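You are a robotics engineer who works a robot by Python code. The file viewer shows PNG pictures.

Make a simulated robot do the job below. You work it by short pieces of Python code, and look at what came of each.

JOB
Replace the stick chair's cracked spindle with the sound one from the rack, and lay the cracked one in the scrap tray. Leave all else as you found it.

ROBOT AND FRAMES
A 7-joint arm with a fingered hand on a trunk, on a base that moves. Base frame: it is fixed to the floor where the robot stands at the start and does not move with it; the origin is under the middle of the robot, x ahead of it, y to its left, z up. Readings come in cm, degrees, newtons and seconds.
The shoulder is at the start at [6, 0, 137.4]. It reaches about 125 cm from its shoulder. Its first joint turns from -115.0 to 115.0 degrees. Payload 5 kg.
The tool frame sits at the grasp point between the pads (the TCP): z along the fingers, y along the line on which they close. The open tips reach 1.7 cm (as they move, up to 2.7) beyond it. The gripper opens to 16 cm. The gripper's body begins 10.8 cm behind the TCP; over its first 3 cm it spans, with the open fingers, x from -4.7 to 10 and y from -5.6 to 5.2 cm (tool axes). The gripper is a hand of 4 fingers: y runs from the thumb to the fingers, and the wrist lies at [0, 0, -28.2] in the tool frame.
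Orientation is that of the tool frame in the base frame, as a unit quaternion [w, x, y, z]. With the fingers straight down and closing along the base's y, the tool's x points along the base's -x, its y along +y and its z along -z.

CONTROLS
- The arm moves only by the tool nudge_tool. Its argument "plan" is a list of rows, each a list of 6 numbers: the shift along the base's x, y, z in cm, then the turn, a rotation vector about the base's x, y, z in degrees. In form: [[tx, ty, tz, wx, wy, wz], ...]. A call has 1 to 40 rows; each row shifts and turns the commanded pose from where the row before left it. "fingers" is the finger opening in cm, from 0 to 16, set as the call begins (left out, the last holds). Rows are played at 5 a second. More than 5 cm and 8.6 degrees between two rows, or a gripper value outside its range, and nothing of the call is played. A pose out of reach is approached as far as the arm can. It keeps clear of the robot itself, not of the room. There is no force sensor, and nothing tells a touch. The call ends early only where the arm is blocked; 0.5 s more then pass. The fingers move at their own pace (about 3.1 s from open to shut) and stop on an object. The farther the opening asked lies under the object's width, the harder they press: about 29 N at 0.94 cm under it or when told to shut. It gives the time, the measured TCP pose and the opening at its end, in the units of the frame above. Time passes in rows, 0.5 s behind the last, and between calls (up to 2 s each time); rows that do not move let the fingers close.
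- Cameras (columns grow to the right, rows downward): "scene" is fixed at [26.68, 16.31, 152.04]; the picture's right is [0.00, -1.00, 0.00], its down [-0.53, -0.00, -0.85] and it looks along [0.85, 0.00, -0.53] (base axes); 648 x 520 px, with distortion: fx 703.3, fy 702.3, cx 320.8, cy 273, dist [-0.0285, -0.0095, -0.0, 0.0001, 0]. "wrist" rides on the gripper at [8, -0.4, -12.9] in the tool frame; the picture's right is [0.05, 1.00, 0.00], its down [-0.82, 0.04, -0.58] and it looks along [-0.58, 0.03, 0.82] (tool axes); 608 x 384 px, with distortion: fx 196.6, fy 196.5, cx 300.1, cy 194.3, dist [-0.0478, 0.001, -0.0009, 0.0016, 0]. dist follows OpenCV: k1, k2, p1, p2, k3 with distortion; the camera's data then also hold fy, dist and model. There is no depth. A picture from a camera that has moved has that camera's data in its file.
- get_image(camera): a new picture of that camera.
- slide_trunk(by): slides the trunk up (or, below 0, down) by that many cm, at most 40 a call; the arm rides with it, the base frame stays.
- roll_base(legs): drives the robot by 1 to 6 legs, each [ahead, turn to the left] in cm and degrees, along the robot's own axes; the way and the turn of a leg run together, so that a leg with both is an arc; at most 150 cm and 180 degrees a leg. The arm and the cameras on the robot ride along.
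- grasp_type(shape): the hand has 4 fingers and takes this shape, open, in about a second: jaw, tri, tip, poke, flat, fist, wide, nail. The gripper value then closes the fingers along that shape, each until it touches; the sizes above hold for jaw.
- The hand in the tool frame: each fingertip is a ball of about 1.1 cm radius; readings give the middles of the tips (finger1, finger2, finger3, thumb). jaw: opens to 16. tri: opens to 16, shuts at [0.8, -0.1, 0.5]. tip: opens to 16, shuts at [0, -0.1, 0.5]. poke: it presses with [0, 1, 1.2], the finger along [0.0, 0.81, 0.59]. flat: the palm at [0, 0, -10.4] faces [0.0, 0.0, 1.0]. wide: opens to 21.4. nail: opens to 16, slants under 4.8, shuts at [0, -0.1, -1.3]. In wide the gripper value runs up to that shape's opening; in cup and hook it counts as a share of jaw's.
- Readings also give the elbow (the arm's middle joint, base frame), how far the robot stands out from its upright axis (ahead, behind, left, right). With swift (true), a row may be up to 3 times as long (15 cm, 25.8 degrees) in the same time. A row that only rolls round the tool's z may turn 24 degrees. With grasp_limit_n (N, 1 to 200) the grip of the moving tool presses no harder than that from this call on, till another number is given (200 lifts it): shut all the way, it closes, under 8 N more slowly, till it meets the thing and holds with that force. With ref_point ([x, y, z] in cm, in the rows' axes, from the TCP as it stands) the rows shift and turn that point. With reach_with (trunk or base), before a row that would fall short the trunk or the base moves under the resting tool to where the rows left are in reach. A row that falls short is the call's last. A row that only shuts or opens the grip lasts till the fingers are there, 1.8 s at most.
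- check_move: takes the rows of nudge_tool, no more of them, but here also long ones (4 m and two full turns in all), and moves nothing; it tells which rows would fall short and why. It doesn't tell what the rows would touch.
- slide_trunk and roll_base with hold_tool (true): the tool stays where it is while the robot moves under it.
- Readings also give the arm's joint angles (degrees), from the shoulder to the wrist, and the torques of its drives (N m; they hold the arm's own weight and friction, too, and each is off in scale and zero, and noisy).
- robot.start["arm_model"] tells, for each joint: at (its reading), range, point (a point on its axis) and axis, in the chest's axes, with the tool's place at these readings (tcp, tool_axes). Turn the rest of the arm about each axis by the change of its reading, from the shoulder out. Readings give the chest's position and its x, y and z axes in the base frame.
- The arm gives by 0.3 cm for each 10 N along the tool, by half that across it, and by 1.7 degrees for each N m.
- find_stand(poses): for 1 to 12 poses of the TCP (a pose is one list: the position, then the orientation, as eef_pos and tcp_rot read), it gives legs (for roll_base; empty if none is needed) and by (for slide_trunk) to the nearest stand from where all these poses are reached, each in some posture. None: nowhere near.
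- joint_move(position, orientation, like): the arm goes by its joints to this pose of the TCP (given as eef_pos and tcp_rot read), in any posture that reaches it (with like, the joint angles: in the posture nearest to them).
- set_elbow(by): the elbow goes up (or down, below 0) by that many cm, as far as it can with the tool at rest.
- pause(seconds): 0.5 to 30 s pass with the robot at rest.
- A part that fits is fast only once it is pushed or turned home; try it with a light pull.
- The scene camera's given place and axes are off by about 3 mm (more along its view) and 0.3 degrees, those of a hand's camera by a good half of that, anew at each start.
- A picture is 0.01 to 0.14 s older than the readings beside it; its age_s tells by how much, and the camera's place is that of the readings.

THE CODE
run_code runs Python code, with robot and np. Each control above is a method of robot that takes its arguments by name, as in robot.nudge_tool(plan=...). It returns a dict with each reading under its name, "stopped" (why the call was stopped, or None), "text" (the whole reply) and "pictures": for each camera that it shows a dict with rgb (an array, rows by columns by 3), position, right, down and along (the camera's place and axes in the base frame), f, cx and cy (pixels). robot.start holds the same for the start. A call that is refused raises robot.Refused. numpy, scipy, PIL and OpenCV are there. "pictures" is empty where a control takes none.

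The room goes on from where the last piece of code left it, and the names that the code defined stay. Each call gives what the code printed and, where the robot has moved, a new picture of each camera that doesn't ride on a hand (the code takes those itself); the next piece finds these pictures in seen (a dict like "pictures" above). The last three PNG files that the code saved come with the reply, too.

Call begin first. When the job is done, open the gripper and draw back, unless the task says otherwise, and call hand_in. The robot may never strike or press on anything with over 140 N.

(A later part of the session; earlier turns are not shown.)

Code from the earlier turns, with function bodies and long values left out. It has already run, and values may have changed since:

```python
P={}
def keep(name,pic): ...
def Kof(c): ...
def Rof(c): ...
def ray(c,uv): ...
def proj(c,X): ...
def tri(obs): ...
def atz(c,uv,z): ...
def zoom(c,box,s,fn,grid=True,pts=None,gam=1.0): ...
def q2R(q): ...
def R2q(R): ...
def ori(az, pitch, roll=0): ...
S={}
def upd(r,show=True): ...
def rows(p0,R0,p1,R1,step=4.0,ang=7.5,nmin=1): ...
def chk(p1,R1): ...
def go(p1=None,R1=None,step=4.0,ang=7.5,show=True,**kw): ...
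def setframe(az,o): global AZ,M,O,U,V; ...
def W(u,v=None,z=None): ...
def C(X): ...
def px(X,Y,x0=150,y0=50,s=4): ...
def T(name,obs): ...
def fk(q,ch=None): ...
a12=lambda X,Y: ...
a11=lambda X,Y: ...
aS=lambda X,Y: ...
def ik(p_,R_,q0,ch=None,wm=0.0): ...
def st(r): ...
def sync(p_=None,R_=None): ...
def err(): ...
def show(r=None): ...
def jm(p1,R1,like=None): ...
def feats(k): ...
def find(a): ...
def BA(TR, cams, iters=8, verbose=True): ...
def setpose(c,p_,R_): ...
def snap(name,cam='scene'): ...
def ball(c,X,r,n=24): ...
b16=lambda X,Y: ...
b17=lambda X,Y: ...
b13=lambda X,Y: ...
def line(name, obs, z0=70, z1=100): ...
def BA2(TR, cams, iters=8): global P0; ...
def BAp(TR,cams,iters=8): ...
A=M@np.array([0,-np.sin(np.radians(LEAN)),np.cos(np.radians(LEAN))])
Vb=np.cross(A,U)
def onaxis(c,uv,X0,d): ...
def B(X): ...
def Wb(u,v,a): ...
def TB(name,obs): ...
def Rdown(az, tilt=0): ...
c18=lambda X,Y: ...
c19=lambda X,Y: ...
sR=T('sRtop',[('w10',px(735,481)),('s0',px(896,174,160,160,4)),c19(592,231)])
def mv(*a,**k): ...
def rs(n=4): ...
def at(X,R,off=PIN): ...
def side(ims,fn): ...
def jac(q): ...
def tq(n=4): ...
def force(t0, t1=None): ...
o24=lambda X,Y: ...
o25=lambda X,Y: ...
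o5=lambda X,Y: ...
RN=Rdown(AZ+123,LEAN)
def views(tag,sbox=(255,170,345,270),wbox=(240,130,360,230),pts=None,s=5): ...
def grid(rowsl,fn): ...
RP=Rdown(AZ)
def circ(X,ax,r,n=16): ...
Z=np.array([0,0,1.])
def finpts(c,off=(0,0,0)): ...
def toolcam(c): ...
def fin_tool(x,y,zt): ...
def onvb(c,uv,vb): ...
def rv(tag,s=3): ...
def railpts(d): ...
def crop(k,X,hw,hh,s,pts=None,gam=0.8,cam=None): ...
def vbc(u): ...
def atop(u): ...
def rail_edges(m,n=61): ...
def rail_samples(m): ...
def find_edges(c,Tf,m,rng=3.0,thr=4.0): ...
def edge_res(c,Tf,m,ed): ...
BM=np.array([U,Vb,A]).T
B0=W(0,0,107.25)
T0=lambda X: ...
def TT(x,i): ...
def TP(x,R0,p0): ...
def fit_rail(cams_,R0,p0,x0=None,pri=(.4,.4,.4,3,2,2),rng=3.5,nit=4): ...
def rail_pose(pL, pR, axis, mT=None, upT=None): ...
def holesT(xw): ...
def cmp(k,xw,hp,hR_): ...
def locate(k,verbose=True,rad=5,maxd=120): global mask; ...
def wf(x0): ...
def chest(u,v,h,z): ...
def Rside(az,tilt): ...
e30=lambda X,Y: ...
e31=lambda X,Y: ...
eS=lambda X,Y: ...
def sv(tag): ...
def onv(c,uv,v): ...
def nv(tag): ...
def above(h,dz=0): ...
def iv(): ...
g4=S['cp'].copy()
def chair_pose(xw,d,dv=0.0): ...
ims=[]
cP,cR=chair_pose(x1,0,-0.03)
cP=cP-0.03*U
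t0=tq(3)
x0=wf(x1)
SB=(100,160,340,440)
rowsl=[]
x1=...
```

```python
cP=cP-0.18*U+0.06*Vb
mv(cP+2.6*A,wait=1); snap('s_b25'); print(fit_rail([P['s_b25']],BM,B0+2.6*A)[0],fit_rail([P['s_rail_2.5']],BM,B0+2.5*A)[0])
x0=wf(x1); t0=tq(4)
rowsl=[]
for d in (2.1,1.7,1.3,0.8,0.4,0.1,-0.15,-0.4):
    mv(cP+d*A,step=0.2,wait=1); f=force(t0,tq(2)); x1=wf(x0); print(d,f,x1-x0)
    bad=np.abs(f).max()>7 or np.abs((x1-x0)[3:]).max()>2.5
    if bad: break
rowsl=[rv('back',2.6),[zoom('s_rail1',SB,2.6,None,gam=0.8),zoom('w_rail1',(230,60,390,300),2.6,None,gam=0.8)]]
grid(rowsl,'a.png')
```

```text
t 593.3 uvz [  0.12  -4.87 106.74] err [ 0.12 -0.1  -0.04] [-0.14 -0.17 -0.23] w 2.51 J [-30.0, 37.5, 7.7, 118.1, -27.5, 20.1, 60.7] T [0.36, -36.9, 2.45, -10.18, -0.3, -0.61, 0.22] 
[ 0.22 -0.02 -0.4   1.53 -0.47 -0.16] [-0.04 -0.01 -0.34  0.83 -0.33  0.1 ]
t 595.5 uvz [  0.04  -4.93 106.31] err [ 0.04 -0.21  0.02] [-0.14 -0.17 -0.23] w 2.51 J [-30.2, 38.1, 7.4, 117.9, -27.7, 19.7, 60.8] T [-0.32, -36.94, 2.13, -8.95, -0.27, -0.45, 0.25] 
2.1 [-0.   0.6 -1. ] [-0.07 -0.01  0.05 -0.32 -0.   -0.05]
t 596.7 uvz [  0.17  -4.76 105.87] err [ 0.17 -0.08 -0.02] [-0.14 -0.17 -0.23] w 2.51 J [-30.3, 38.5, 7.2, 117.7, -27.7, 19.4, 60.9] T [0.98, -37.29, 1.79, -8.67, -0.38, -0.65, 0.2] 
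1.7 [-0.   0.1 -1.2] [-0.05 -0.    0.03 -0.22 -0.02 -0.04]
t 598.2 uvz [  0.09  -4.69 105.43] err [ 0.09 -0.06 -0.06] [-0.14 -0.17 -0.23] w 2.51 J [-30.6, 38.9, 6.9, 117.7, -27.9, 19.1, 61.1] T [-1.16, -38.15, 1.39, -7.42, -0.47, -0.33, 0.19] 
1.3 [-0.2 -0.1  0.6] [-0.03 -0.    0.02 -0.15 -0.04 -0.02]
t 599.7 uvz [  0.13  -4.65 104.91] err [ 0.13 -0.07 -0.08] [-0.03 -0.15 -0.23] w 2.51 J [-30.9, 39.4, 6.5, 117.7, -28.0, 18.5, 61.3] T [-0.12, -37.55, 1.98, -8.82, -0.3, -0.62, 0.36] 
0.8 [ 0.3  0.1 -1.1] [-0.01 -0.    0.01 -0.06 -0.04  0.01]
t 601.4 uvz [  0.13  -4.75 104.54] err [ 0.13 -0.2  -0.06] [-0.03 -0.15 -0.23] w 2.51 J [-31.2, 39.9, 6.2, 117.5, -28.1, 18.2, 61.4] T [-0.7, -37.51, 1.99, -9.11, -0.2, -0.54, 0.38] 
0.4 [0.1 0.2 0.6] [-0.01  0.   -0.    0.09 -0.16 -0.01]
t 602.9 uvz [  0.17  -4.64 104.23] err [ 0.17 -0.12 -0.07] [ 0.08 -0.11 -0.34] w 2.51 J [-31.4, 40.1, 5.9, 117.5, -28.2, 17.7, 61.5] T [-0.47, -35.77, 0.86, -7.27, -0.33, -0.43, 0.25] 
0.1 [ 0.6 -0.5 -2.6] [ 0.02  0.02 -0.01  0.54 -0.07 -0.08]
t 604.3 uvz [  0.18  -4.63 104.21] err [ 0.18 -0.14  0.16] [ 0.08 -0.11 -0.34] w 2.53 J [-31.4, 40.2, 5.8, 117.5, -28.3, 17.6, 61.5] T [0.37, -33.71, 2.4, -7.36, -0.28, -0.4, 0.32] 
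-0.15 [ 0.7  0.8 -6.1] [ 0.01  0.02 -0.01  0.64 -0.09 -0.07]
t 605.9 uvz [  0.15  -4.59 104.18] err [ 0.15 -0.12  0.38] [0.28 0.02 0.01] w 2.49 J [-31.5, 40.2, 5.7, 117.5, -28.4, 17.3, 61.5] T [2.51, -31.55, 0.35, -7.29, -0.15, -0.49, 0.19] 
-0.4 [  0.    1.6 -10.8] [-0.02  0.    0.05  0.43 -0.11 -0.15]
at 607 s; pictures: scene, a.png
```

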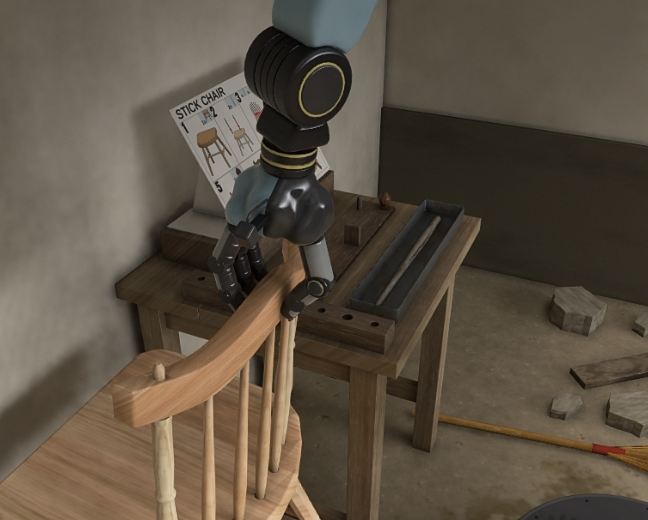

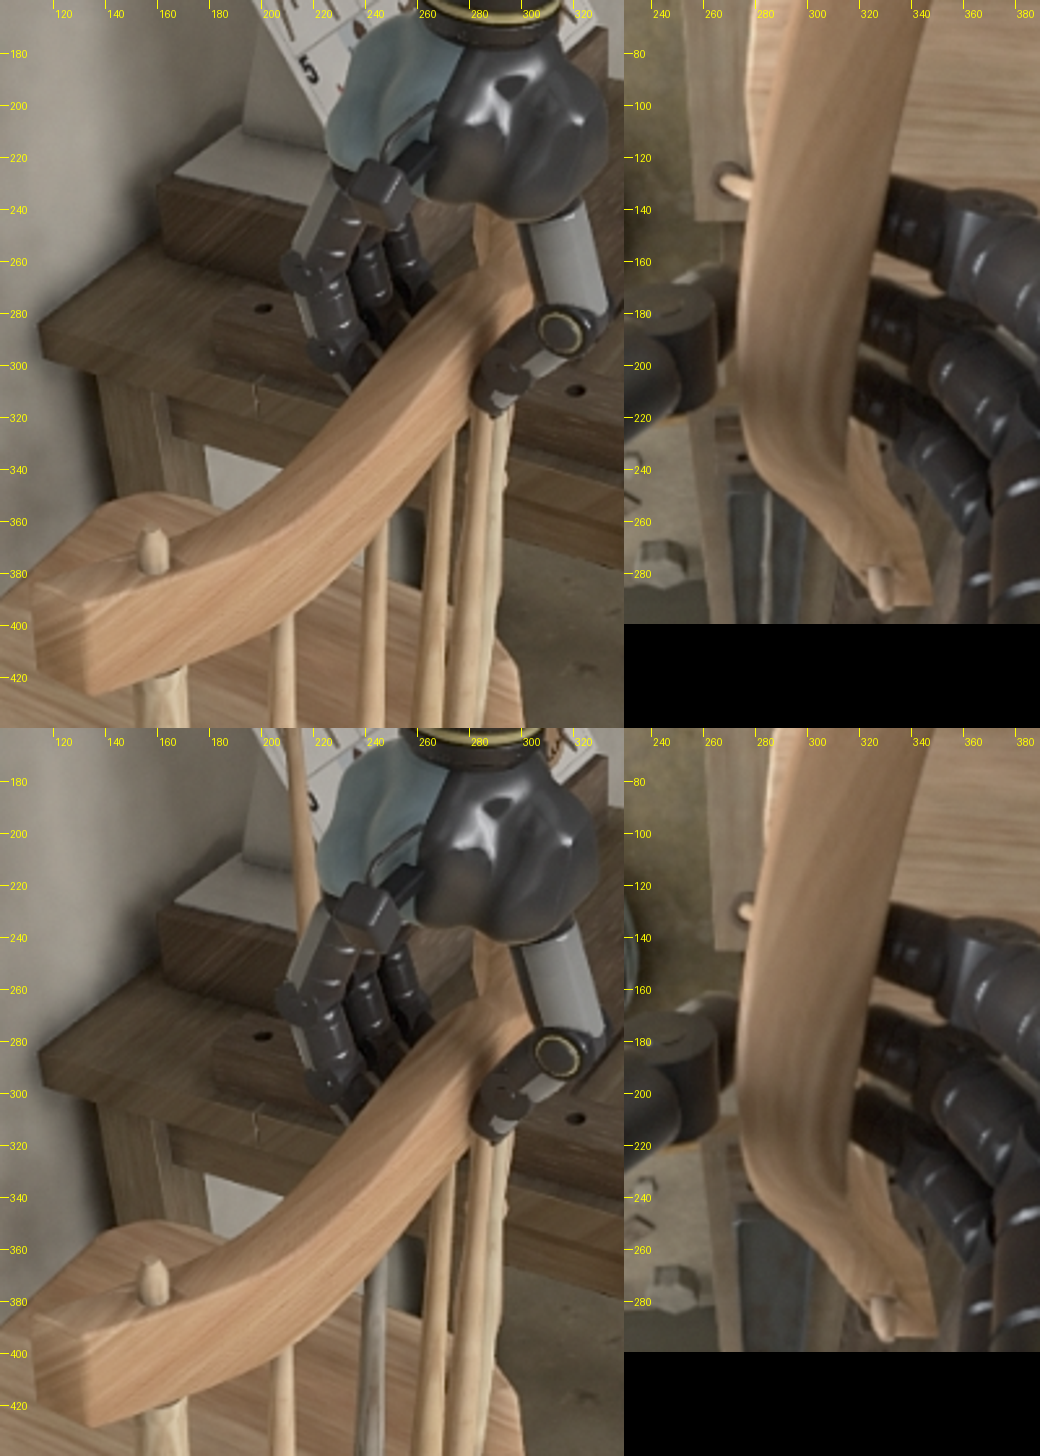

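```python
mv(cP-0.05*A,wait=1)
mv(fingers=5.5,wait=8)
mv(S['cp']+9*A,step=1.5)
mv(W(25,-8,120),wait=2)
snap('s_railback')
print(fit_rail([P['s_railback']],BM,B0)[0],fit_rail([P['s_nofin']],BM,B0)[0])
grid([[zoom(k,(105,355,220,440),7,None,gam=0.9),zoom(k,(255,215,320,310),6.3,None,gam=0.8)] for k in('s_railback','s_nofin')],'a.png')
```

```text
t 607.1 uvz [  0.13  -4.54 104.15] err [ 0.13 -0.04  0.  ] [ 0.17  0.02 -0.33] w 2.49 J [-31.4, 40.1, 5.8, 117.6, -28.3, 17.5, 61.4] T [0.27, -34.26, 2.24, -7.92, -0.2, -0.3, 0.41] 
t 610.3 uvz [  0.16  -4.47 104.16] err [0.16 0.03 0.01] [ 0.19 -0.09 -0.34] w 5.49 J [-31.5, 40.2, 5.7, 117.5, -28.3, 17.4, 61.5] T [0.86, -35.4, 1.89, -7.7, -0.39, -0.57, 0.41] 
t 612.2 uvz [  0.36  -5.54 113.01] err [ 0.36 -0.14 -0.09] [ 0.19 -0.1  -0.22] w 5.49 J [-27.8, 30.8, 10.7, 119.2, -23.9, 25.6, 57.1] T [-0.04, -31.27, 2.34, -9.64, -0.17, -0.37, 0.17] 
t 614.4 uvz [ 25.4   -8.28 120.28] err [ 0.4  -0.28  0.28] [-0.05 -0.04 -0.22] w 5.49 J [6.2, 13.9, 18.7, 134.9, -13.6, 24.6, 22.9] T [-0.19, -20.84, 1.66, -10.76, -0.41, -0.65, 0.26] 
[ 0.13 -0.02 -0.26  1.93  0.02  0.01] [-0.01  0.05 -0.29  1.84 -0.08  0.02]
at 614 s; pictures: scene, a.png
```

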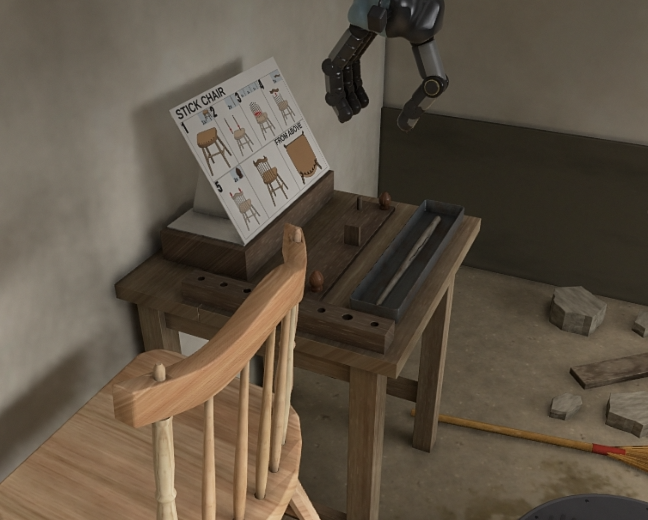

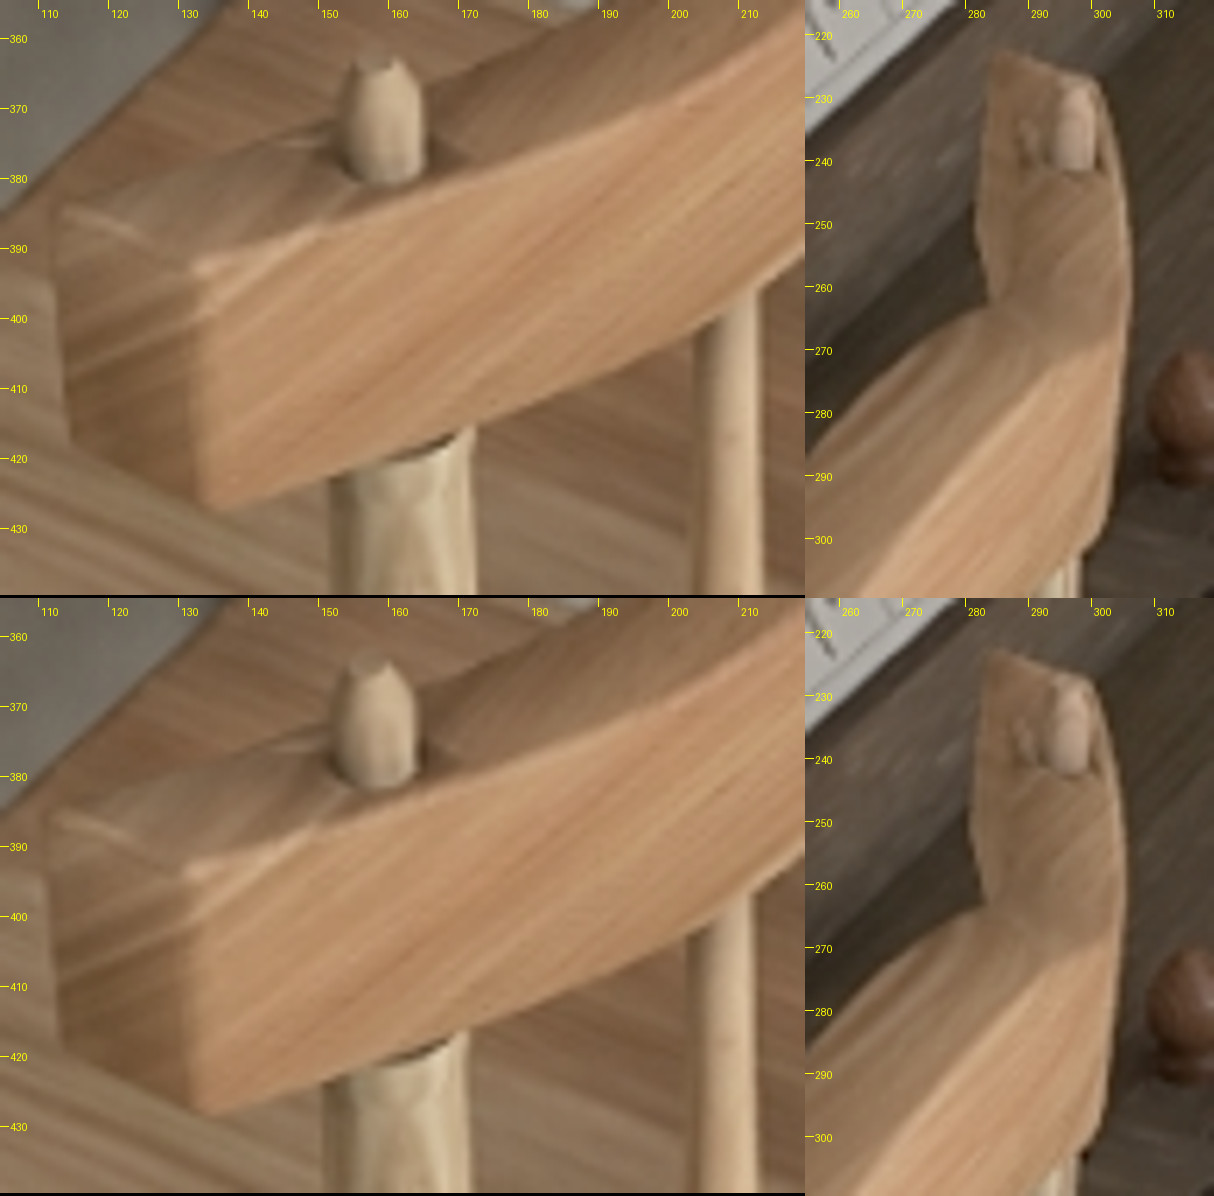

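```python
mv(W(45,-6,118),RP)
upd(robot.grasp_type(shape='tip'),False)
mv(W(66,2,100),RP,fingers=5.0,wait=4)
sR2=sR+0.08*U
mv(at(sR2+12*Z,RP),RP,wait=1)
for h in (9,7,6,5): mv(at(sR2+h*Z,RP),RP,wait=1)
rs(4)
mv(at(sR2+1.5*Z,RP),RP,step=1.2,wait=2)
t0=tq(3)
p_=S['cp'].copy(); p_[2]=77.1; mv(p_,step=0.4,wait=2); print(force(t0,tq(2)))
snap('w_p','wrist'); side([zoom(k,(265,140,335,215),9,None,gam=0.6) for k in('w_p','w_fR_held')],'a.png')
```

```text
t 617.5 uvz [ 45.01  -5.99 118.11] err [0.01 0.01 0.11] [ 0.19  0.29 -0.41] w 5.49 J [9.9, 21.0, -3.3, 126.2, 2.9, 32.8, 74.1] T [0.41, -27.16, -0.47, -9.95, -0.17, -0.44, 0.25] 
t 621.0 uvz [ 65.96   2.04 100.12] err [-0.04  0.04  0.12] [ 0.1  -0.06 -0.16] w 5.09 J [26.9, 49.1, -2.7, 103.0, 4.5, 27.9, 56.5] T [-0.33, -41.35, -0.1, -10.41, -0.16, -0.44, 0.39] 
t 622.9 uvz [83.28 10.26 89.13] err [ 0.27 -0.29  0.01] [ 0.1  -0.06 -0.16] w 5.01 J [35.5, 71.7, -1.9, 67.1, 2.9, 41.2, 50.9] T [-0.36, -49.48, 0.47, -12.56, -0.38, -0.2, 0.19] 
t 623.7 uvz [83.32 10.31 86.02] err [ 0.3  -0.24 -0.1 ] [ 0.1  -0.06 -0.16] w 5.01 J [35.5, 74.6, -2.0, 65.1, 3.1, 40.3, 50.8] T [-1.4, -51.14, 0.16, -11.68, -0.22, -0.43, 0.29] 
t 624.5 uvz [83.16 10.5  84.04] err [ 0.15 -0.05 -0.08] [ 0.1  -0.06 -0.16] w 5.01 J [35.3, 76.5, -2.1, 63.8, 3.3, 39.7, 50.9] T [0.2, -50.62, -0.13, -11.91, -0.1, -0.28, 0.24] 
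t 625.2 uvz [83.23 10.54 83.22] err [ 0.22 -0.    0.1 ] [ 0.1  -0.06 -0.16] w 5.01 J [35.3, 77.7, -2.1, 62.6, 3.3, 39.7, 50.9] T [-1.54, -50.51, -0.63, -11.34, -0.23, -0.19, 0.38] 
t 626.0 uvz [83.28 10.27 82.11] err [ 0.27 -0.28 -0.01] [ 0.1  -0.06 -0.16] w 5.01 J [35.4, 78.6, -2.1, 62.0, 3.4, 39.4, 50.8] T [-0.89, -52.21, -0.6, -10.9, -0.06, -0.35, 0.07] 
rs [ 0.23 -0.14 -0.02] [ 0.1  -0.06 -0.16]
t 627.1 uvz [83.06 10.65 78.7 ] err [0.05 0.1  0.08] [ 0.1  -0.06 -0.16] w 5.01 J [35.1, 82.3, -2.3, 58.7, 3.7, 39.0, 51.0] T [-0.09, -50.79, -0.19, -11.94, -0.24, -0.32, 0.07] 
t 629.3 uvz [82.94 10.64 77.36] err [-0.07  0.09  0.26] [ 0.1  -0.06 -0.16] w 5.01 J [35.0, 83.7, -2.3, 57.6, 3.7, 38.7, 51.0] T [-0.3, -50.82, -0.61, -11.58, -0.24, -0.45, 0.11] 
[-0.3  0.4 -0.4]
at 630 s; pictures: scene, a.png
```

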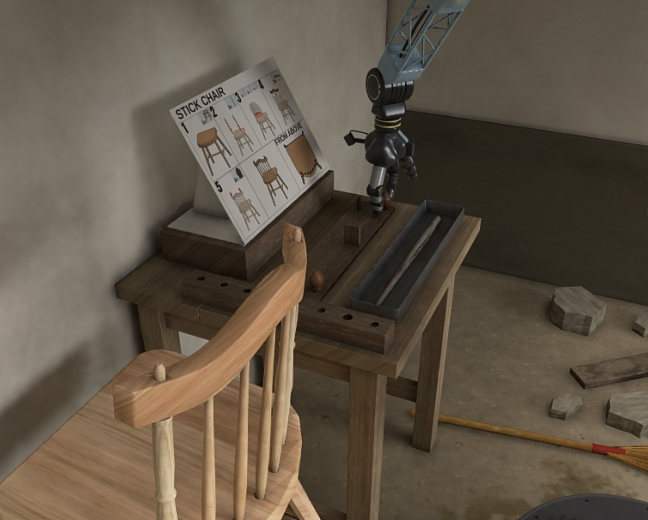

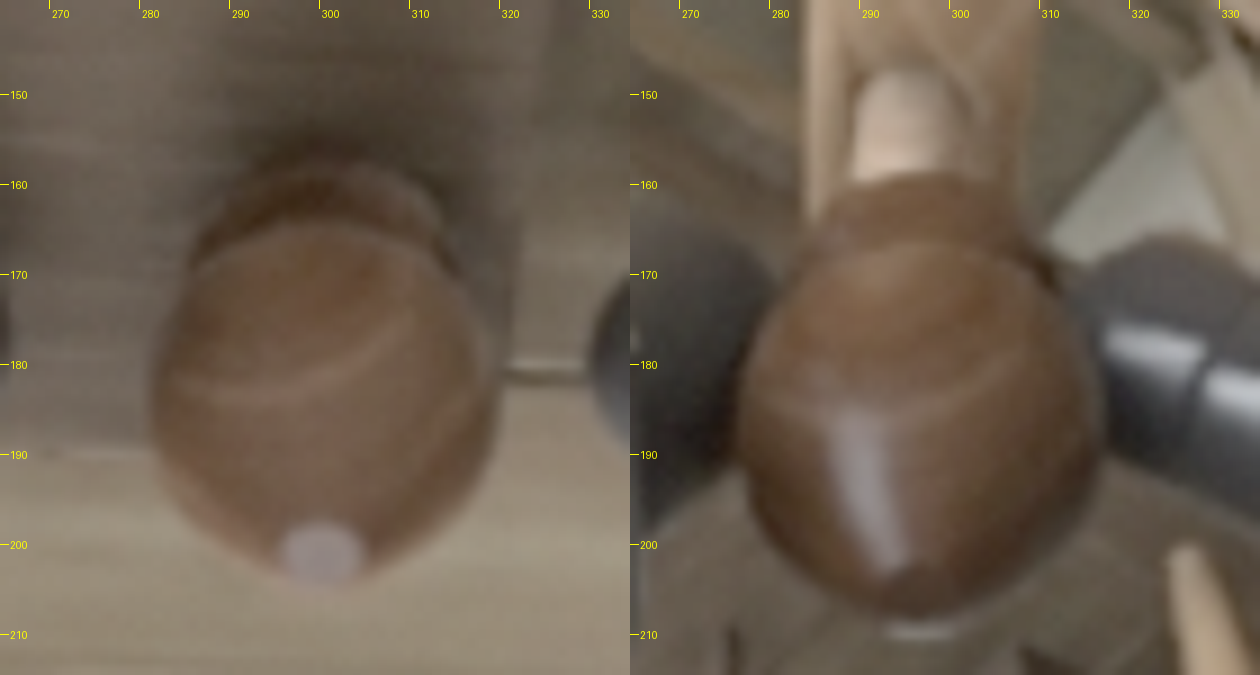

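```python
mv(S['cp']+0.25*U-0.25*Z,wait=2); print(force(t0,tq(2)))
i1=zoom(snap('w_p','wrist'),(265,140,335,215),7,None,gam=0.6)
mv(fingers=0,grasp_limit_n=10,wait=12); print(S['r']['fingertips'],force(t0,tq(2)))
g5=S['cp'].copy()
mv(g5+1.0*Z,step=0.2,wait=1); mv(g5+2.6*Z,step=0.2,wait=1); assert S['r']['width']>2.0
mv(g5+5*Z,step=0.8,wait=2)
i2=zoom(snap('w_fR2','wrist'),(265,140,335,215),7,None,gam=0.6)
side([i1,i2,zoom('w_fR_held',(265,140,335,215),7,None,gam=0.6)],'a.png')
```

```text
t 630.6 uvz [83.13 10.71 77.03] err [-0.13  0.16  0.18] [ 0.1  -0.06 -0.16] w 5.01 J [35.1, 84.3, -2.3, 56.7, 3.8, 39.1, 50.9] T [-0.3, -50.06, -0.04, -10.69, -0.18, -0.39, 0.17] 
[-0.2  0.3  0.2]
t 635.4 uvz [83.14 10.72 77.04] err [-0.12  0.17  0.19] [ 0.1  -0.06 -0.16] w 2.47 J [35.1, 84.2, -2.3, 56.7, 3.8, 39.0, 51.0] T [-0.29, -51.15, -0.26, -11.73, -0.33, -0.35, 0.28] 
[[2.95, 9.48, 0.42], [0.06, 2.04, 0.56], [-3.08, 9.5, 0.37], [0.03, -2.44, 0.35]] [-0.3  0.2 -0.2]
t 637.3 uvz [83.16 10.72 78.02] err [-0.1   0.17  0.17] [ 0.1  -0.06 -0.16] w 2.47 J [35.1, 83.3, -2.3, 57.4, 3.8, 39.3, 50.9] T [0.74, -52.68, -0.62, -13.9, -0.3, -0.87, 0.33] 
t 639.2 uvz [83.24 10.69 79.61] err [-0.02  0.14  0.16] [ 0.1  -0.06 -0.16] w 2.47 J [35.1, 81.5, -2.4, 59.2, 3.9, 39.2, 50.8] T [-0.29, -50.2, 0.26, -10.94, -0.16, -0.2, 0.31] 
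t 640.5 uvz [83.19 10.8  82.01] err [-0.07  0.25  0.16] [ 0.1  -0.06 -0.16] w 2.47 J [35.5, 79.1, -1.5, 61.3, 2.5, 39.6, 51.5] T [-0.1, -50.03, 0.0, -11.91, -0.31, -0.32, 0.21]
at 641 s; pictures: scene, a.png
```

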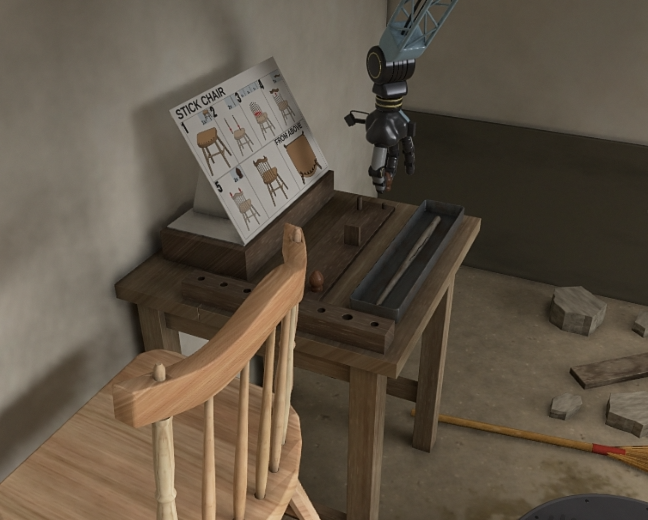

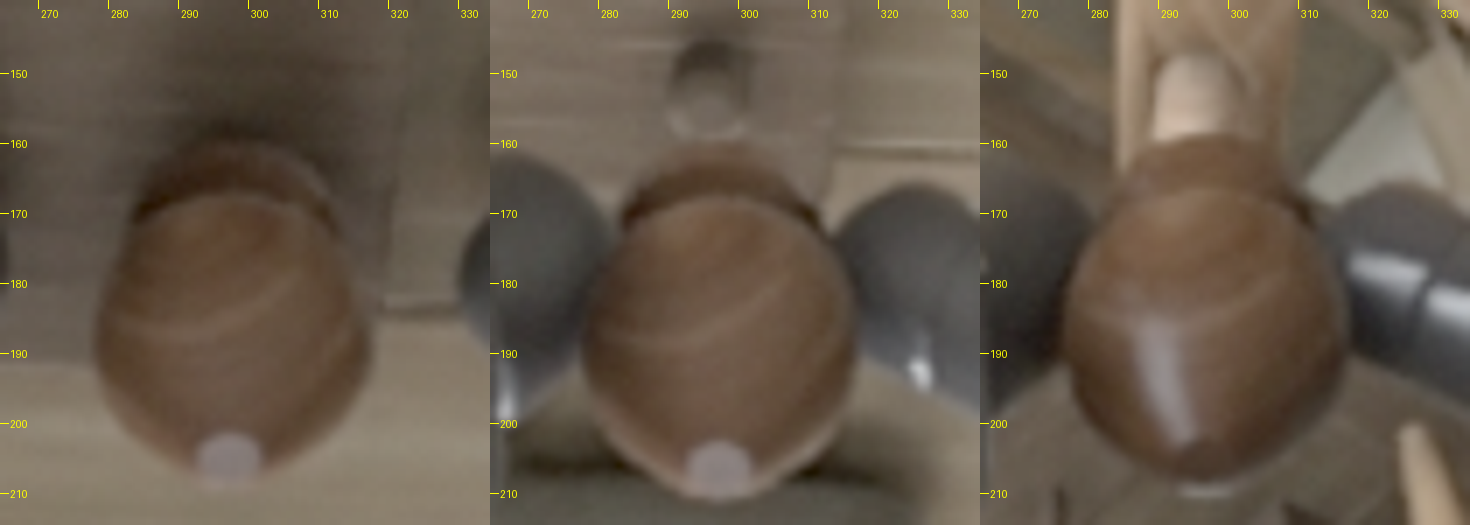

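```python
mv(W(78,7,90),step=2.5)
mv(W(56,2,102),step=2.5); assert S['r']['width']>2.0
mv(W(38,2,112),RN,step=2.5,ang=6); assert S['r']['width']>2.0
TRp=Wb(16.65,-0.05,0)
mv(at(TRp+5.5*A,RN),step=2.5,wait=1)
for h in (4,3,2): mv(at(TRp+h*A,RN),wait=1)
rs(4)
mv(at(TRp+0.7*A,RN),wait=2)
snap('w_q','wrist');snap('s_q')
grid([[zoom('w_'+k,(265,135,335,215),7,None,gam=0.7),zoom('s_'+k,(270,180,330,250),8,None,gam=0.7)] for k in('q','fR_held')],'a.png')
```

```text
t 642.0 uvz [77.73  7.5  90.07] err [-0.27  0.5   0.07] [ 0.19 -0.12 -0.16] w 2.47 J [33.3, 65.9, -1.9, 80.2, 3.2, 33.7, 52.5] T [-0.14, -47.75, -0.22, -11.26, -0.23, -0.47, 0.26] 
t 644.7 uvz [ 56.02   1.99 102.06] err [ 0.02 -0.01  0.06] [ 0.13 -0.22 -0.06] w 2.47 J [18.2, 44.4, -3.3, 110.9, 5.3, 24.6, 63.9] T [-0.44, -37.03, 0.94, -9.5, -0.25, -0.49, 0.1] 
t 649.3 uvz [ 37.82   2.18 112.23] err [-0.18  0.18  0.23] [-0.16  0.18 -0.09] w 2.47 J [26.0, 32.9, 26.5, 121.2, -31.3, 26.6, -9.9] T [1.32, -29.37, 5.67, -9.46, -0.06, -0.33, 0.23] 
t 651.7 uvz [ 16.24  -0.45 113.19] err [-0.35  0.11 -0.03] [-0.14 -0.33 -0.23] w 2.47 J [1.4, 31.2, 24.7, 121.3, -32.2, 28.2, 14.1] T [0.16, -29.12, 4.42, -9.33, -0.11, -0.64, 0.14] 
t 652.5 uvz [ 16.24  -0.34 111.83] err [-0.36  0.07  0.1 ] [ 0.   -0.11 -0.33] w 2.38 J [0.4, 32.6, 23.4, 121.2, -33.2, 26.7, 15.0] T [-0.14, -30.08, 3.83, -8.68, -0.21, -0.64, 0.25] 
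t 653.1 uvz [ 16.31  -0.36 111.  ] err [-0.28 -0.05  0.26] [ 0.   -0.11 -0.33] w 2.37 J [-0.2, 33.4, 22.5, 121.2, -33.9, 25.9, 15.5] T [-1.23, -30.25, 4.01, -8.68, -0.35, -0.59, 0.31] 
t 653.9 uvz [ 16.25  -0.15 109.95] err [-0.35  0.06  0.21] [ 0.   -0.11 -0.33] w 2.37 J [-1.0, 34.4, 21.6, 121.0, -34.6, 25.0, 16.2] T [-0.09, -32.08, 4.55, -9.39, -0.54, -0.72, 0.38] 
rs [-0.34  0.05  0.13] [-0.03 -0.17 -0.3 ]
t 654.6 uvz [ 16.65  -0.08 108.57] err [0.06 0.01 0.12] [ 0.04  0.05 -0.03] w 2.37 J [-1.7, 35.6, 20.2, 121.1, -35.6, 23.5, 16.8] T [-0.44, -31.21, 2.79, -8.1, -0.39, -0.61, 0.34]
at 655 s; pictures: scene, a.png
```

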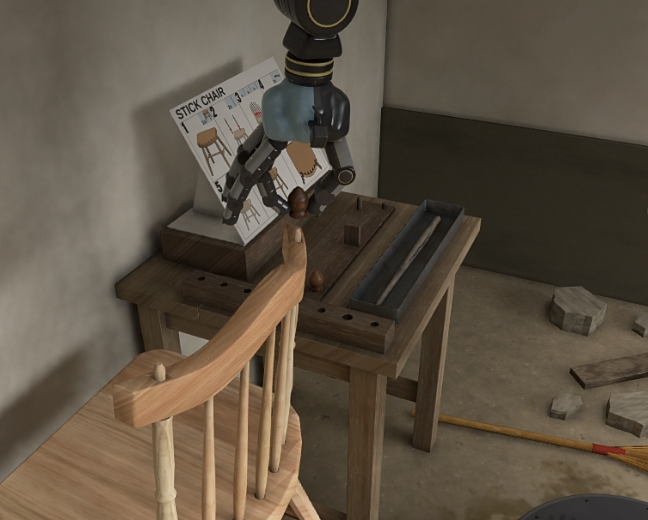

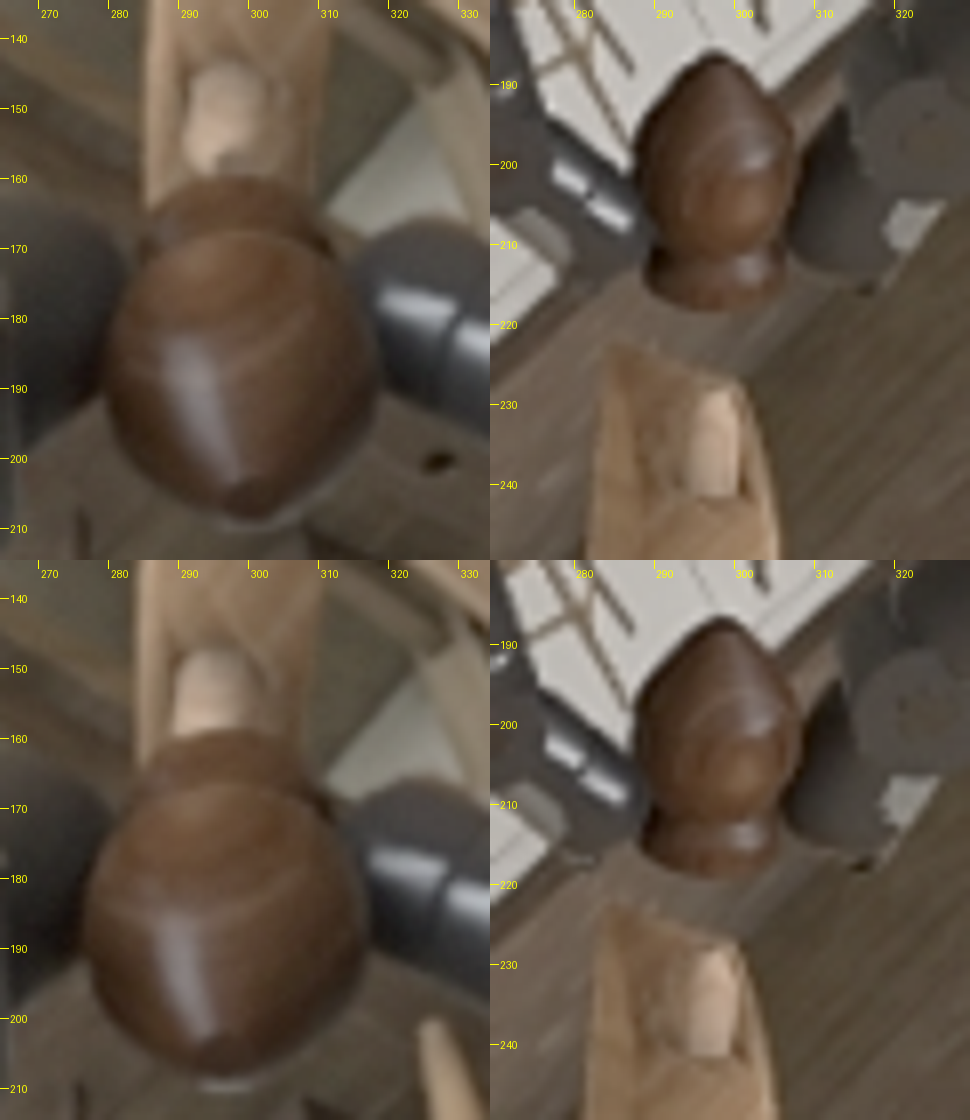

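```python
qR=S['cp']+0.33*RN[:,0]-0.1*RN[:,1]-0.7*A
mv(qR-0.1*A,step=0.5,wait=2); t0=tq(3)
rowsl=[views('q',sbox=(270,190,330,260),wbox=(265,135,335,215),s=5)]
for h in (-1.2,-2.0,-2.7):
    mv(qR+h*A,step=0.2,wait=1); f=force(t0,tq(2)); print(h,f)
    rowsl.append(views('q',sbox=(270,190,330,260),wbox=(265,135,335,215),s=5))
    if np.abs(f).max()>5 or S['r']['width']<2.0: break
grid([sum(rowsl[:2],[])]+([sum(rowsl[2:],[])] if len(rowsl)>2 else []),'a.png')
```

```text
t 655.4 uvz [ 16.73  -0.22 107.72] err [0.35 0.05 0.09] [ 0.04  0.05 -0.03] w 2.32 J [-2.7, 36.3, 19.3, 121.2, -36.2, 22.6, 17.5] T [-0.71, -32.4, 4.31, -7.93, -0.18, -0.69, 0.14] 
t 657.8 uvz [ 16.49  -0.04 106.48] err [ 0.12  0.12 -0.05] [-0.16 -0.06 -0.03] w 2.31 J [-3.7, 37.6, 18.1, 120.8, -36.9, 21.5, 18.3] T [0.18, -33.68, 2.71, -7.61, -0.45, -0.46, 0.27] 
-1.2 [-0.6 -1.2  2. ]
t 659.9 uvz [ 16.59  -0.03 105.81] err [0.21 0.05 0.08] [0.04 0.05 0.09] w 2.31 J [-4.1, 38.2, 17.4, 120.8, -37.3, 20.8, 18.6] T [0.87, -33.25, 2.84, -9.14, -0.22, -0.31, 0.14] 
-2.0 [ 0.3 -0.3  2.5]
t 661.6 uvz [ 16.46   0.08 105.16] err [0.09 0.09 0.12] [-0.11 -0.16 -0.04] w 2.31 J [-4.7, 38.9, 16.7, 120.6, -37.7, 20.2, 19.0] T [-0.65, -33.17, 2.74, -8.54, -0.32, -0.61, 0.29] 
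-2.7 [ 0.1 -1.3  4.6]
at 662 s; pictures: scene, a.png
```

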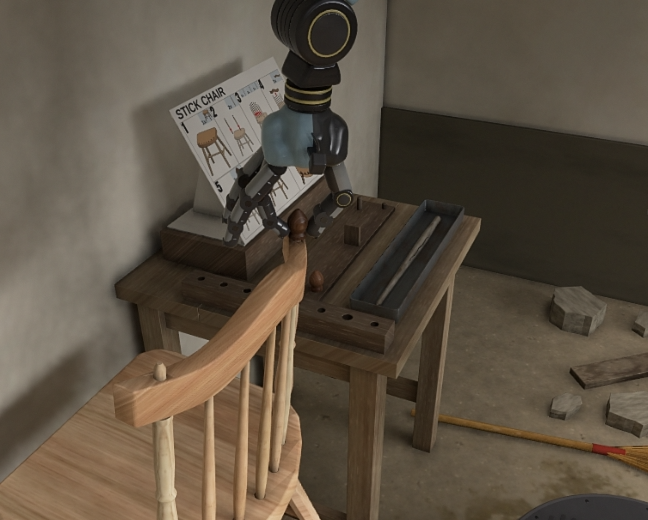

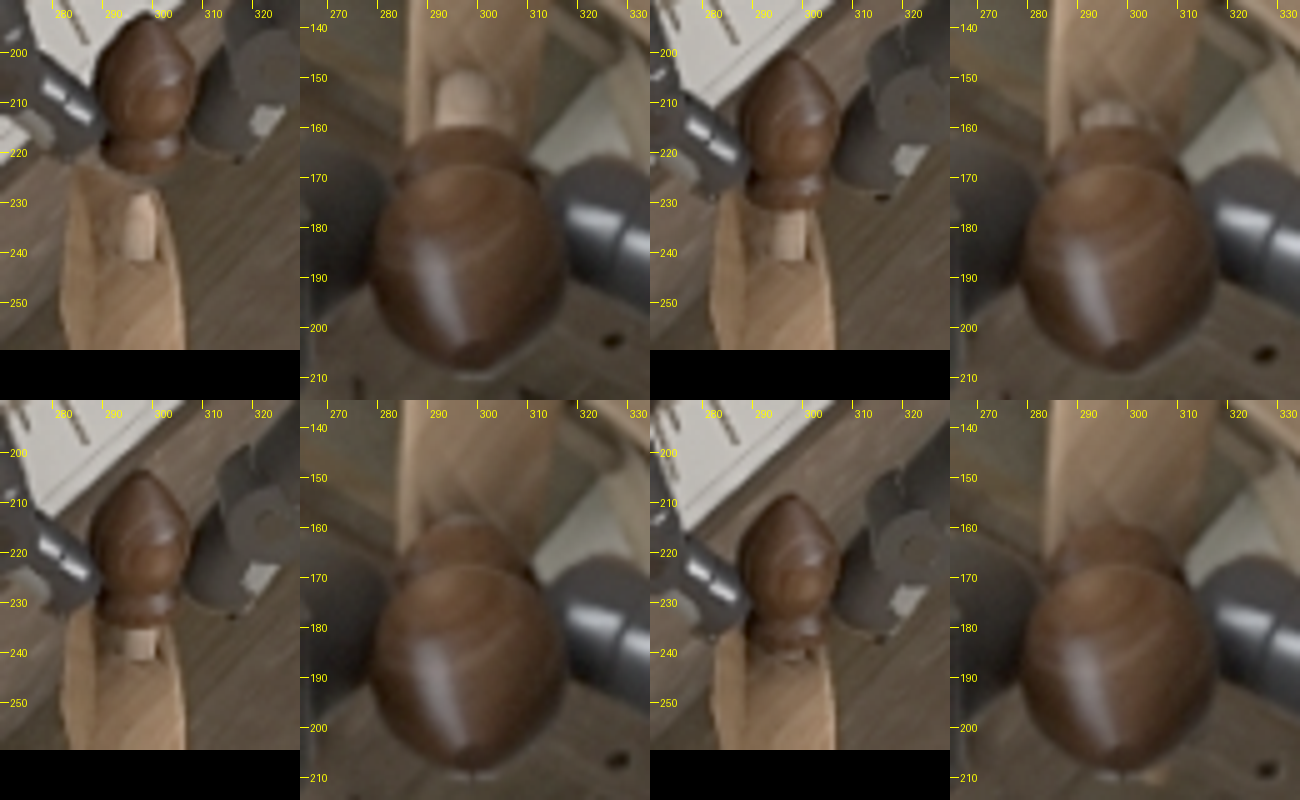

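```python
t0=tq(4)
for h in (-3.05,-3.3,-3.55,-3.8,-4.05):
    mv(qR+h*A,step=0.15,wait=1); f=force(t0,tq(3)); print(h,f)
    if f[2]<-13 or S['r']['width']<2.0: break
snap('s_q');snap('w_q','wrist')
side([zoom('s_q',(275,200,320,255),12,None,gam=0.6),zoom('s0',(275,200,320,255),12,None,gam=0.6),zoom('w_q',(265,135,335,225),7,None,gam=0.7)],'a.png')
```

```text
t 664.4 uvz [ 16.43   0.04 104.8 ] err [0.06 0.02 0.11] [ 0.09 -0.05  0.08] w 2.33 J [-5.0, 39.3, 16.2, 120.6, -37.9, 19.6, 19.2] T [-0.35, -34.19, 3.55, -7.25, -0.37, -0.35, 0.32] 
-3.05 [ 1.  -1.1  1.4]
t 666.2 uvz [ 16.55   0.2  104.55] err [0.17 0.15 0.11] [ 0.09 -0.05  0.08] w 2.43 J [-5.3, 39.6, 16.0, 120.4, -38.0, 19.6, 19.3] T [0.49, -33.42, 2.4, -6.73, -0.31, -0.38, 0.3] 
-3.3 [ 0.1 -0.2 -1.6]
t 667.7 uvz [ 16.56   0.24 104.62] err [0.19 0.17 0.43] [ 0.09 -0.05  0.08] w 2.5 J [-5.2, 39.6, 16.0, 120.4, -38.0, 19.5, 19.3] T [0.73, -31.11, 2.89, -6.49, -0.36, -0.21, 0.3] 
-3.55 [ 1.1  0.4 -4.4]
t 669.3 uvz [ 16.49   0.22 104.44] err [0.12 0.13 0.5 ] [ 0.25 -0.1   0.08] w 2.56 J [-5.4, 39.8, 15.8, 120.3, -38.1, 19.3, 19.4] T [0.54, -29.5, 2.68, -6.82, -0.32, -0.34, 0.23] 
-3.8 [ 0.8  0.9 -6.7]
t 670.9 uvz [ 16.55   0.24 104.33] err [0.18 0.12 0.64] [ 0.25 -0.1   0.08] w 2.56 J [-5.5, 39.9, 15.7, 120.3, -38.2, 19.2, 19.5] T [0.09, -28.38, 2.08, -6.38, -0.36, -0.36, 0.36] 
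-4.05 [ 0.9  1.  -7.6]
at 672 s; pictures: scene, a.png
```

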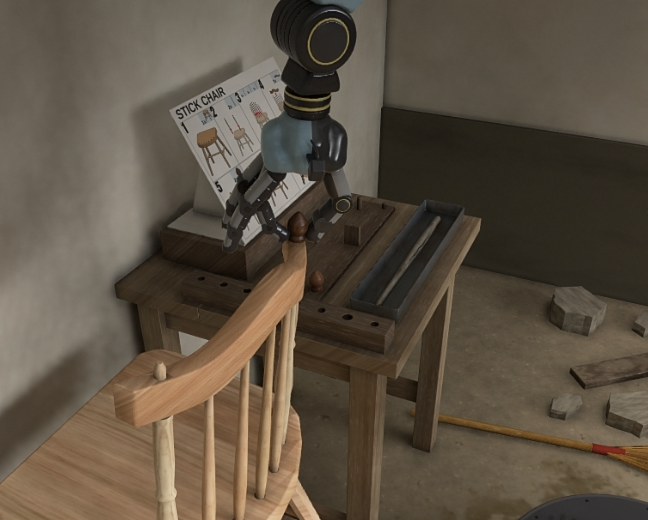

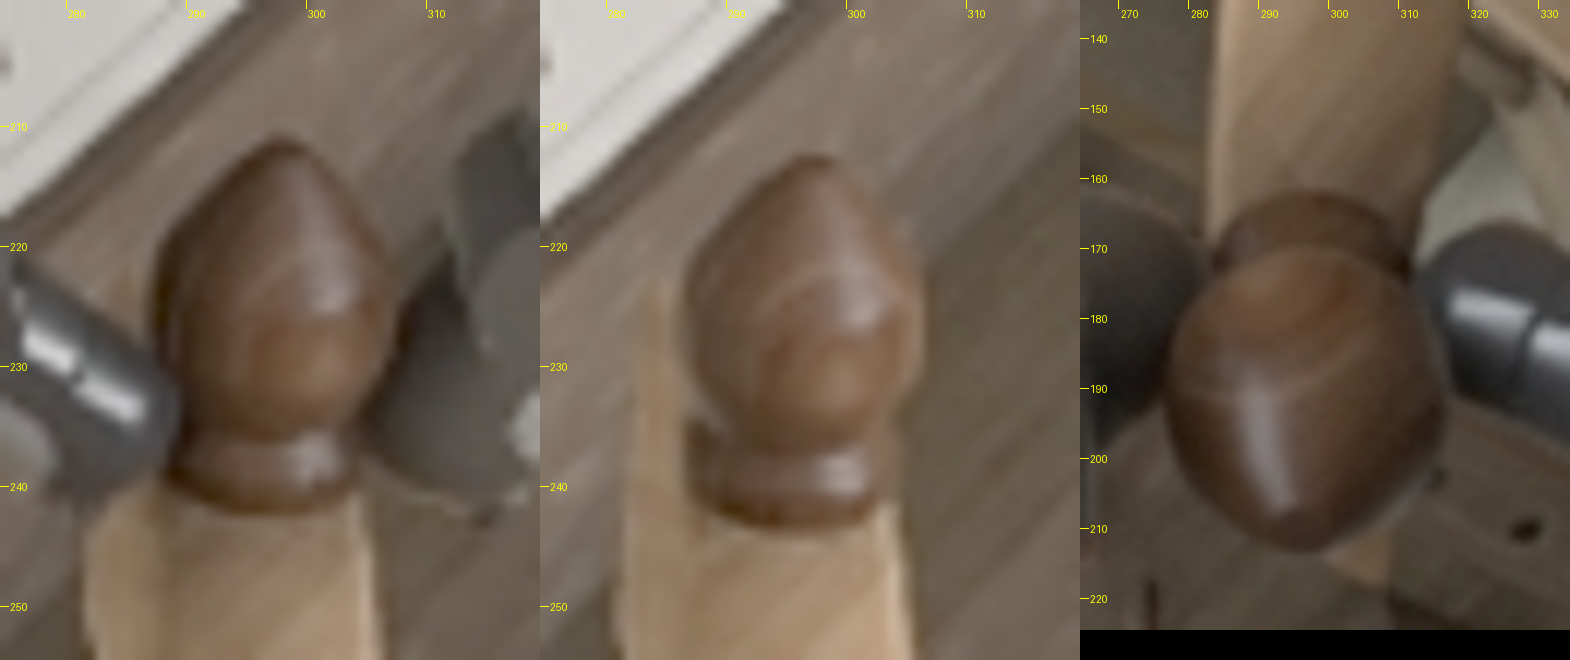

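```python
mv(fingers=0,grasp_limit_n=22,wait=5); print(force(t0,tq(3)))
for h in (-4.25,-4.45,-4.65):
    mv(qR+h*A,step=0.1,wait=1,tol=1.5); f=force(t0,tq(3)); print(h,f)
    if f[2]<-17 or S['r']['width']<2.0: break
snap('s_q');snap('w_q','wrist')
side([zoom('s_q',(275,200,320,255),12,None,gam=0.6),zoom('s0',(275,200,320,255),12,None,gam=0.6),zoom('w_q',(265,135,335,225),7,None,gam=0.7)],'a.png')
```

```text
t 673.1 uvz [ 16.59   0.26 104.28] err [0.21 0.13 0.59] [ 0.25 -0.1   0.08] w 2.52 J [-5.5, 39.9, 15.5, 120.3, -38.2, 19.0, 19.5] T [0.11, -30.4, 1.76, -6.66, -0.38, -0.43, 0.37] 
[ 0.6 -0.1 -6.1]
t 674.7 uvz [ 16.48   0.34 104.15] err [0.11 0.2  0.65] [0.24 0.16 0.09] w 2.58 J [-5.7, 40.1, 15.4, 120.2, -38.3, 19.0, 19.6] T [0.82, -27.06, 1.48, -5.44, -0.15, -0.32, 0.26] 
-4.25 [  0.3   0.3 -11.2]
t 676.3 uvz [ 16.48   0.25 104.13] err [0.1  0.09 0.83] [0.24 0.16 0.09] w 2.63 J [-5.8, 40.1, 15.3, 120.2, -38.3, 18.8, 19.7] T [0.57, -25.51, 0.92, -3.85, -0.23, -0.15, 0.29] 
-4.45 [  0.5   0.6 -15.3]
t 678.1 uvz [ 16.52   0.36 103.94] err [0.14 0.17 0.84] [0.24 0.16 0.09] w 2.66 J [-5.9, 40.2, 15.2, 120.2, -38.4, 18.7, 19.7] T [0.5, -23.24, 1.09, -4.11, -0.37, -0.28, 0.12] 
-4.65 [  0.9   1.5 -17.2]
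at 679 s; pictures: scene, a.png
```

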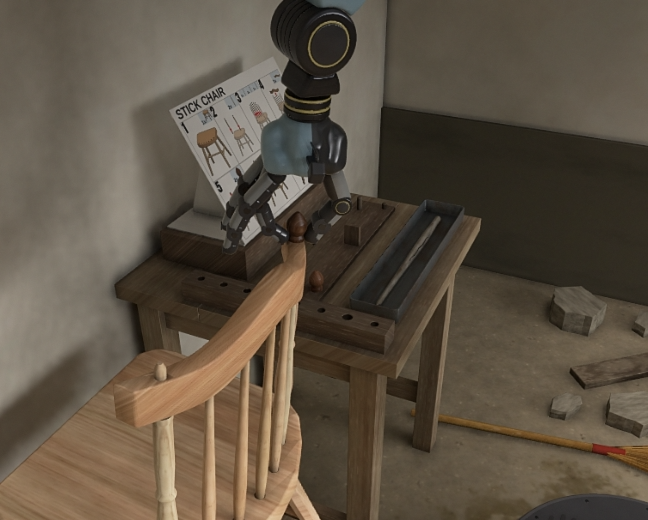

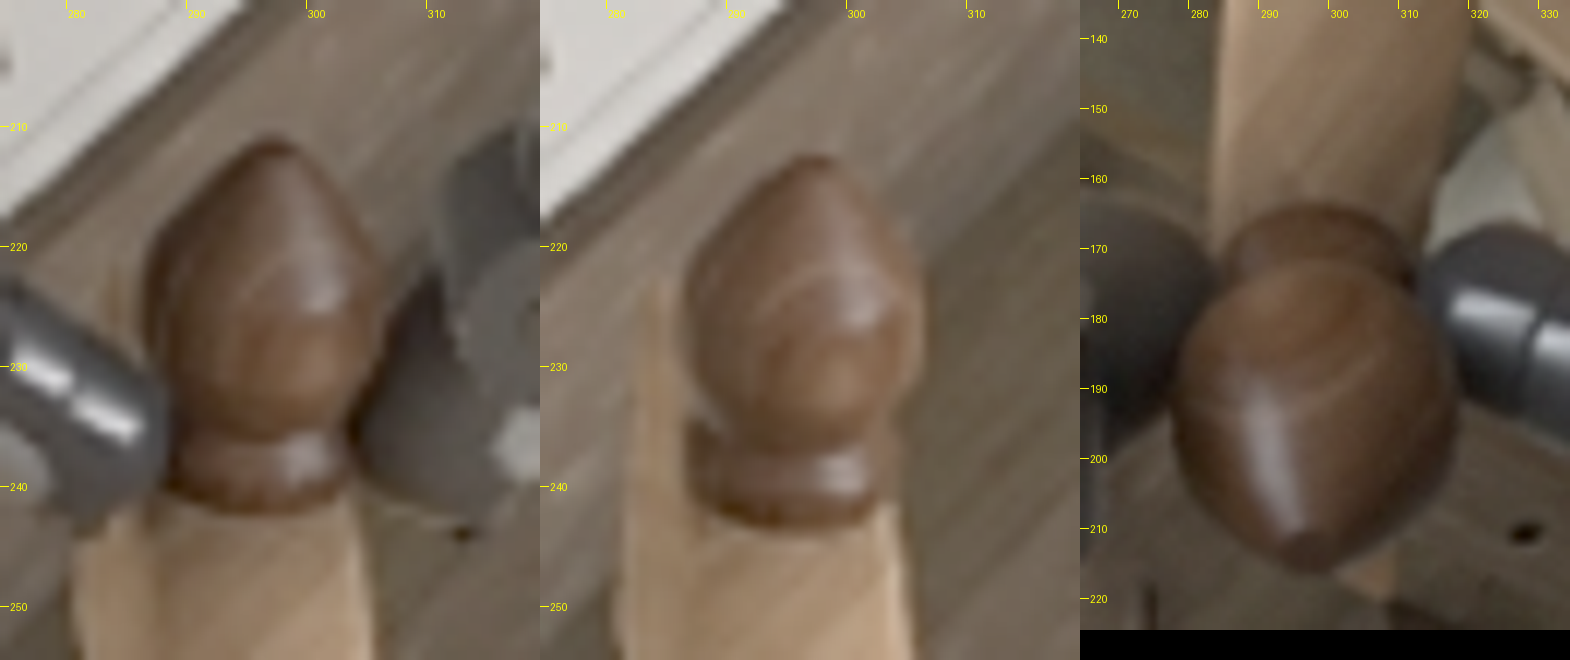

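```python
mv(qR-3.7*A,step=0.2,wait=1); print(force(t0,tq(3)))
mv(fingers=4.0,wait=5)
mv(qR-3.2*A+0.05*U+0.05*V,wait=2); t1=tq(5)
snap('s_t0')
mv(fingers=0,grasp_limit_n=8,wait=12); print(force(t1,tq(4)))
ims=[zoom('s_t0',(275,200,320,255),9,None,gam=0.6),zoom(snap('s_t1'),(275,200,320,255),9,None,gam=0.6)]
g6=S['cp'].copy()
for d in (0.15,0.3):
    mv(g6+d*A,wait=2); f=force(t1,tq(5)); print(d,f)
    ims.append(zoom(snap('s_t1'),(275,200,320,255),9,None,gam=0.6))
    if f[2]>3.5: break
side(ims,'a.png')
```

```text
t 680.6 uvz [ 16.55   0.17 104.13] err [0.17 0.08 0.09] [0.08 0.2  0.1 ] w 2.56 J [-4.5, 40.2, 16.7, 120.4, -40.2, 19.4, 21.2] T [-0.63, -35.55, 3.34, -8.06, -0.42, -0.31, 0.34] 
[ 0.7 -0.8  5.5]
t 683.7 uvz [ 16.62   0.22 104.25] err [0.25 0.13 0.21] [-0.02  0.15  0.09] w 4.14 J [-4.4, 40.1, 16.9, 120.3, -40.1, 19.7, 21.1] T [-0.67, -35.07, 4.13, -8.3, -0.33, -0.41, 0.44] 
t 684.4 uvz [ 16.61   0.18 104.71] err [0.19 0.09 0.17] [-0.16 -0.06  0.08] w 4.14 J [-3.9, 39.7, 17.4, 120.3, -39.7, 20.2, 20.6] T [0.57, -34.58, 4.9, -7.02, -0.28, -0.27, 0.36] 
t 689.7 uvz [ 16.6    0.18 104.7 ] err [0.18 0.09 0.16] [0.04 0.04 0.2 ] w 2.4 J [-4.0, 39.7, 17.3, 120.3, -39.8, 20.1, 20.6] T [0.1, -34.94, 5.0, -8.83, -0.31, -0.42, 0.17] 
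[-0.  -0.6  2. ]
t 691.6 uvz [ 16.47   0.3  104.86] err [0.04 0.23 0.17] [0.04 0.04 0.2 ] w 2.4 J [-4.0, 39.6, 17.4, 120.4, -39.7, 20.2, 20.7] T [0.26, -36.39, 4.36, -8.36, -0.19, -0.54, 0.32] 
0.15 [-0.3 -0.6  2.9]
t 693.8 uvz [ 16.62   0.3  104.87] err [0.2  0.24 0.03] [0.04 0.04 0.2 ] w 2.4 J [-4.0, 39.5, 17.4, 120.5, -39.7, 20.2, 20.6] T [0.92, -35.86, 4.75, -8.25, -0.02, -0.37, 0.15] 
0.3 [-0.3 -0.6  3. ]
at 695 s; pictures: scene, a.png
```

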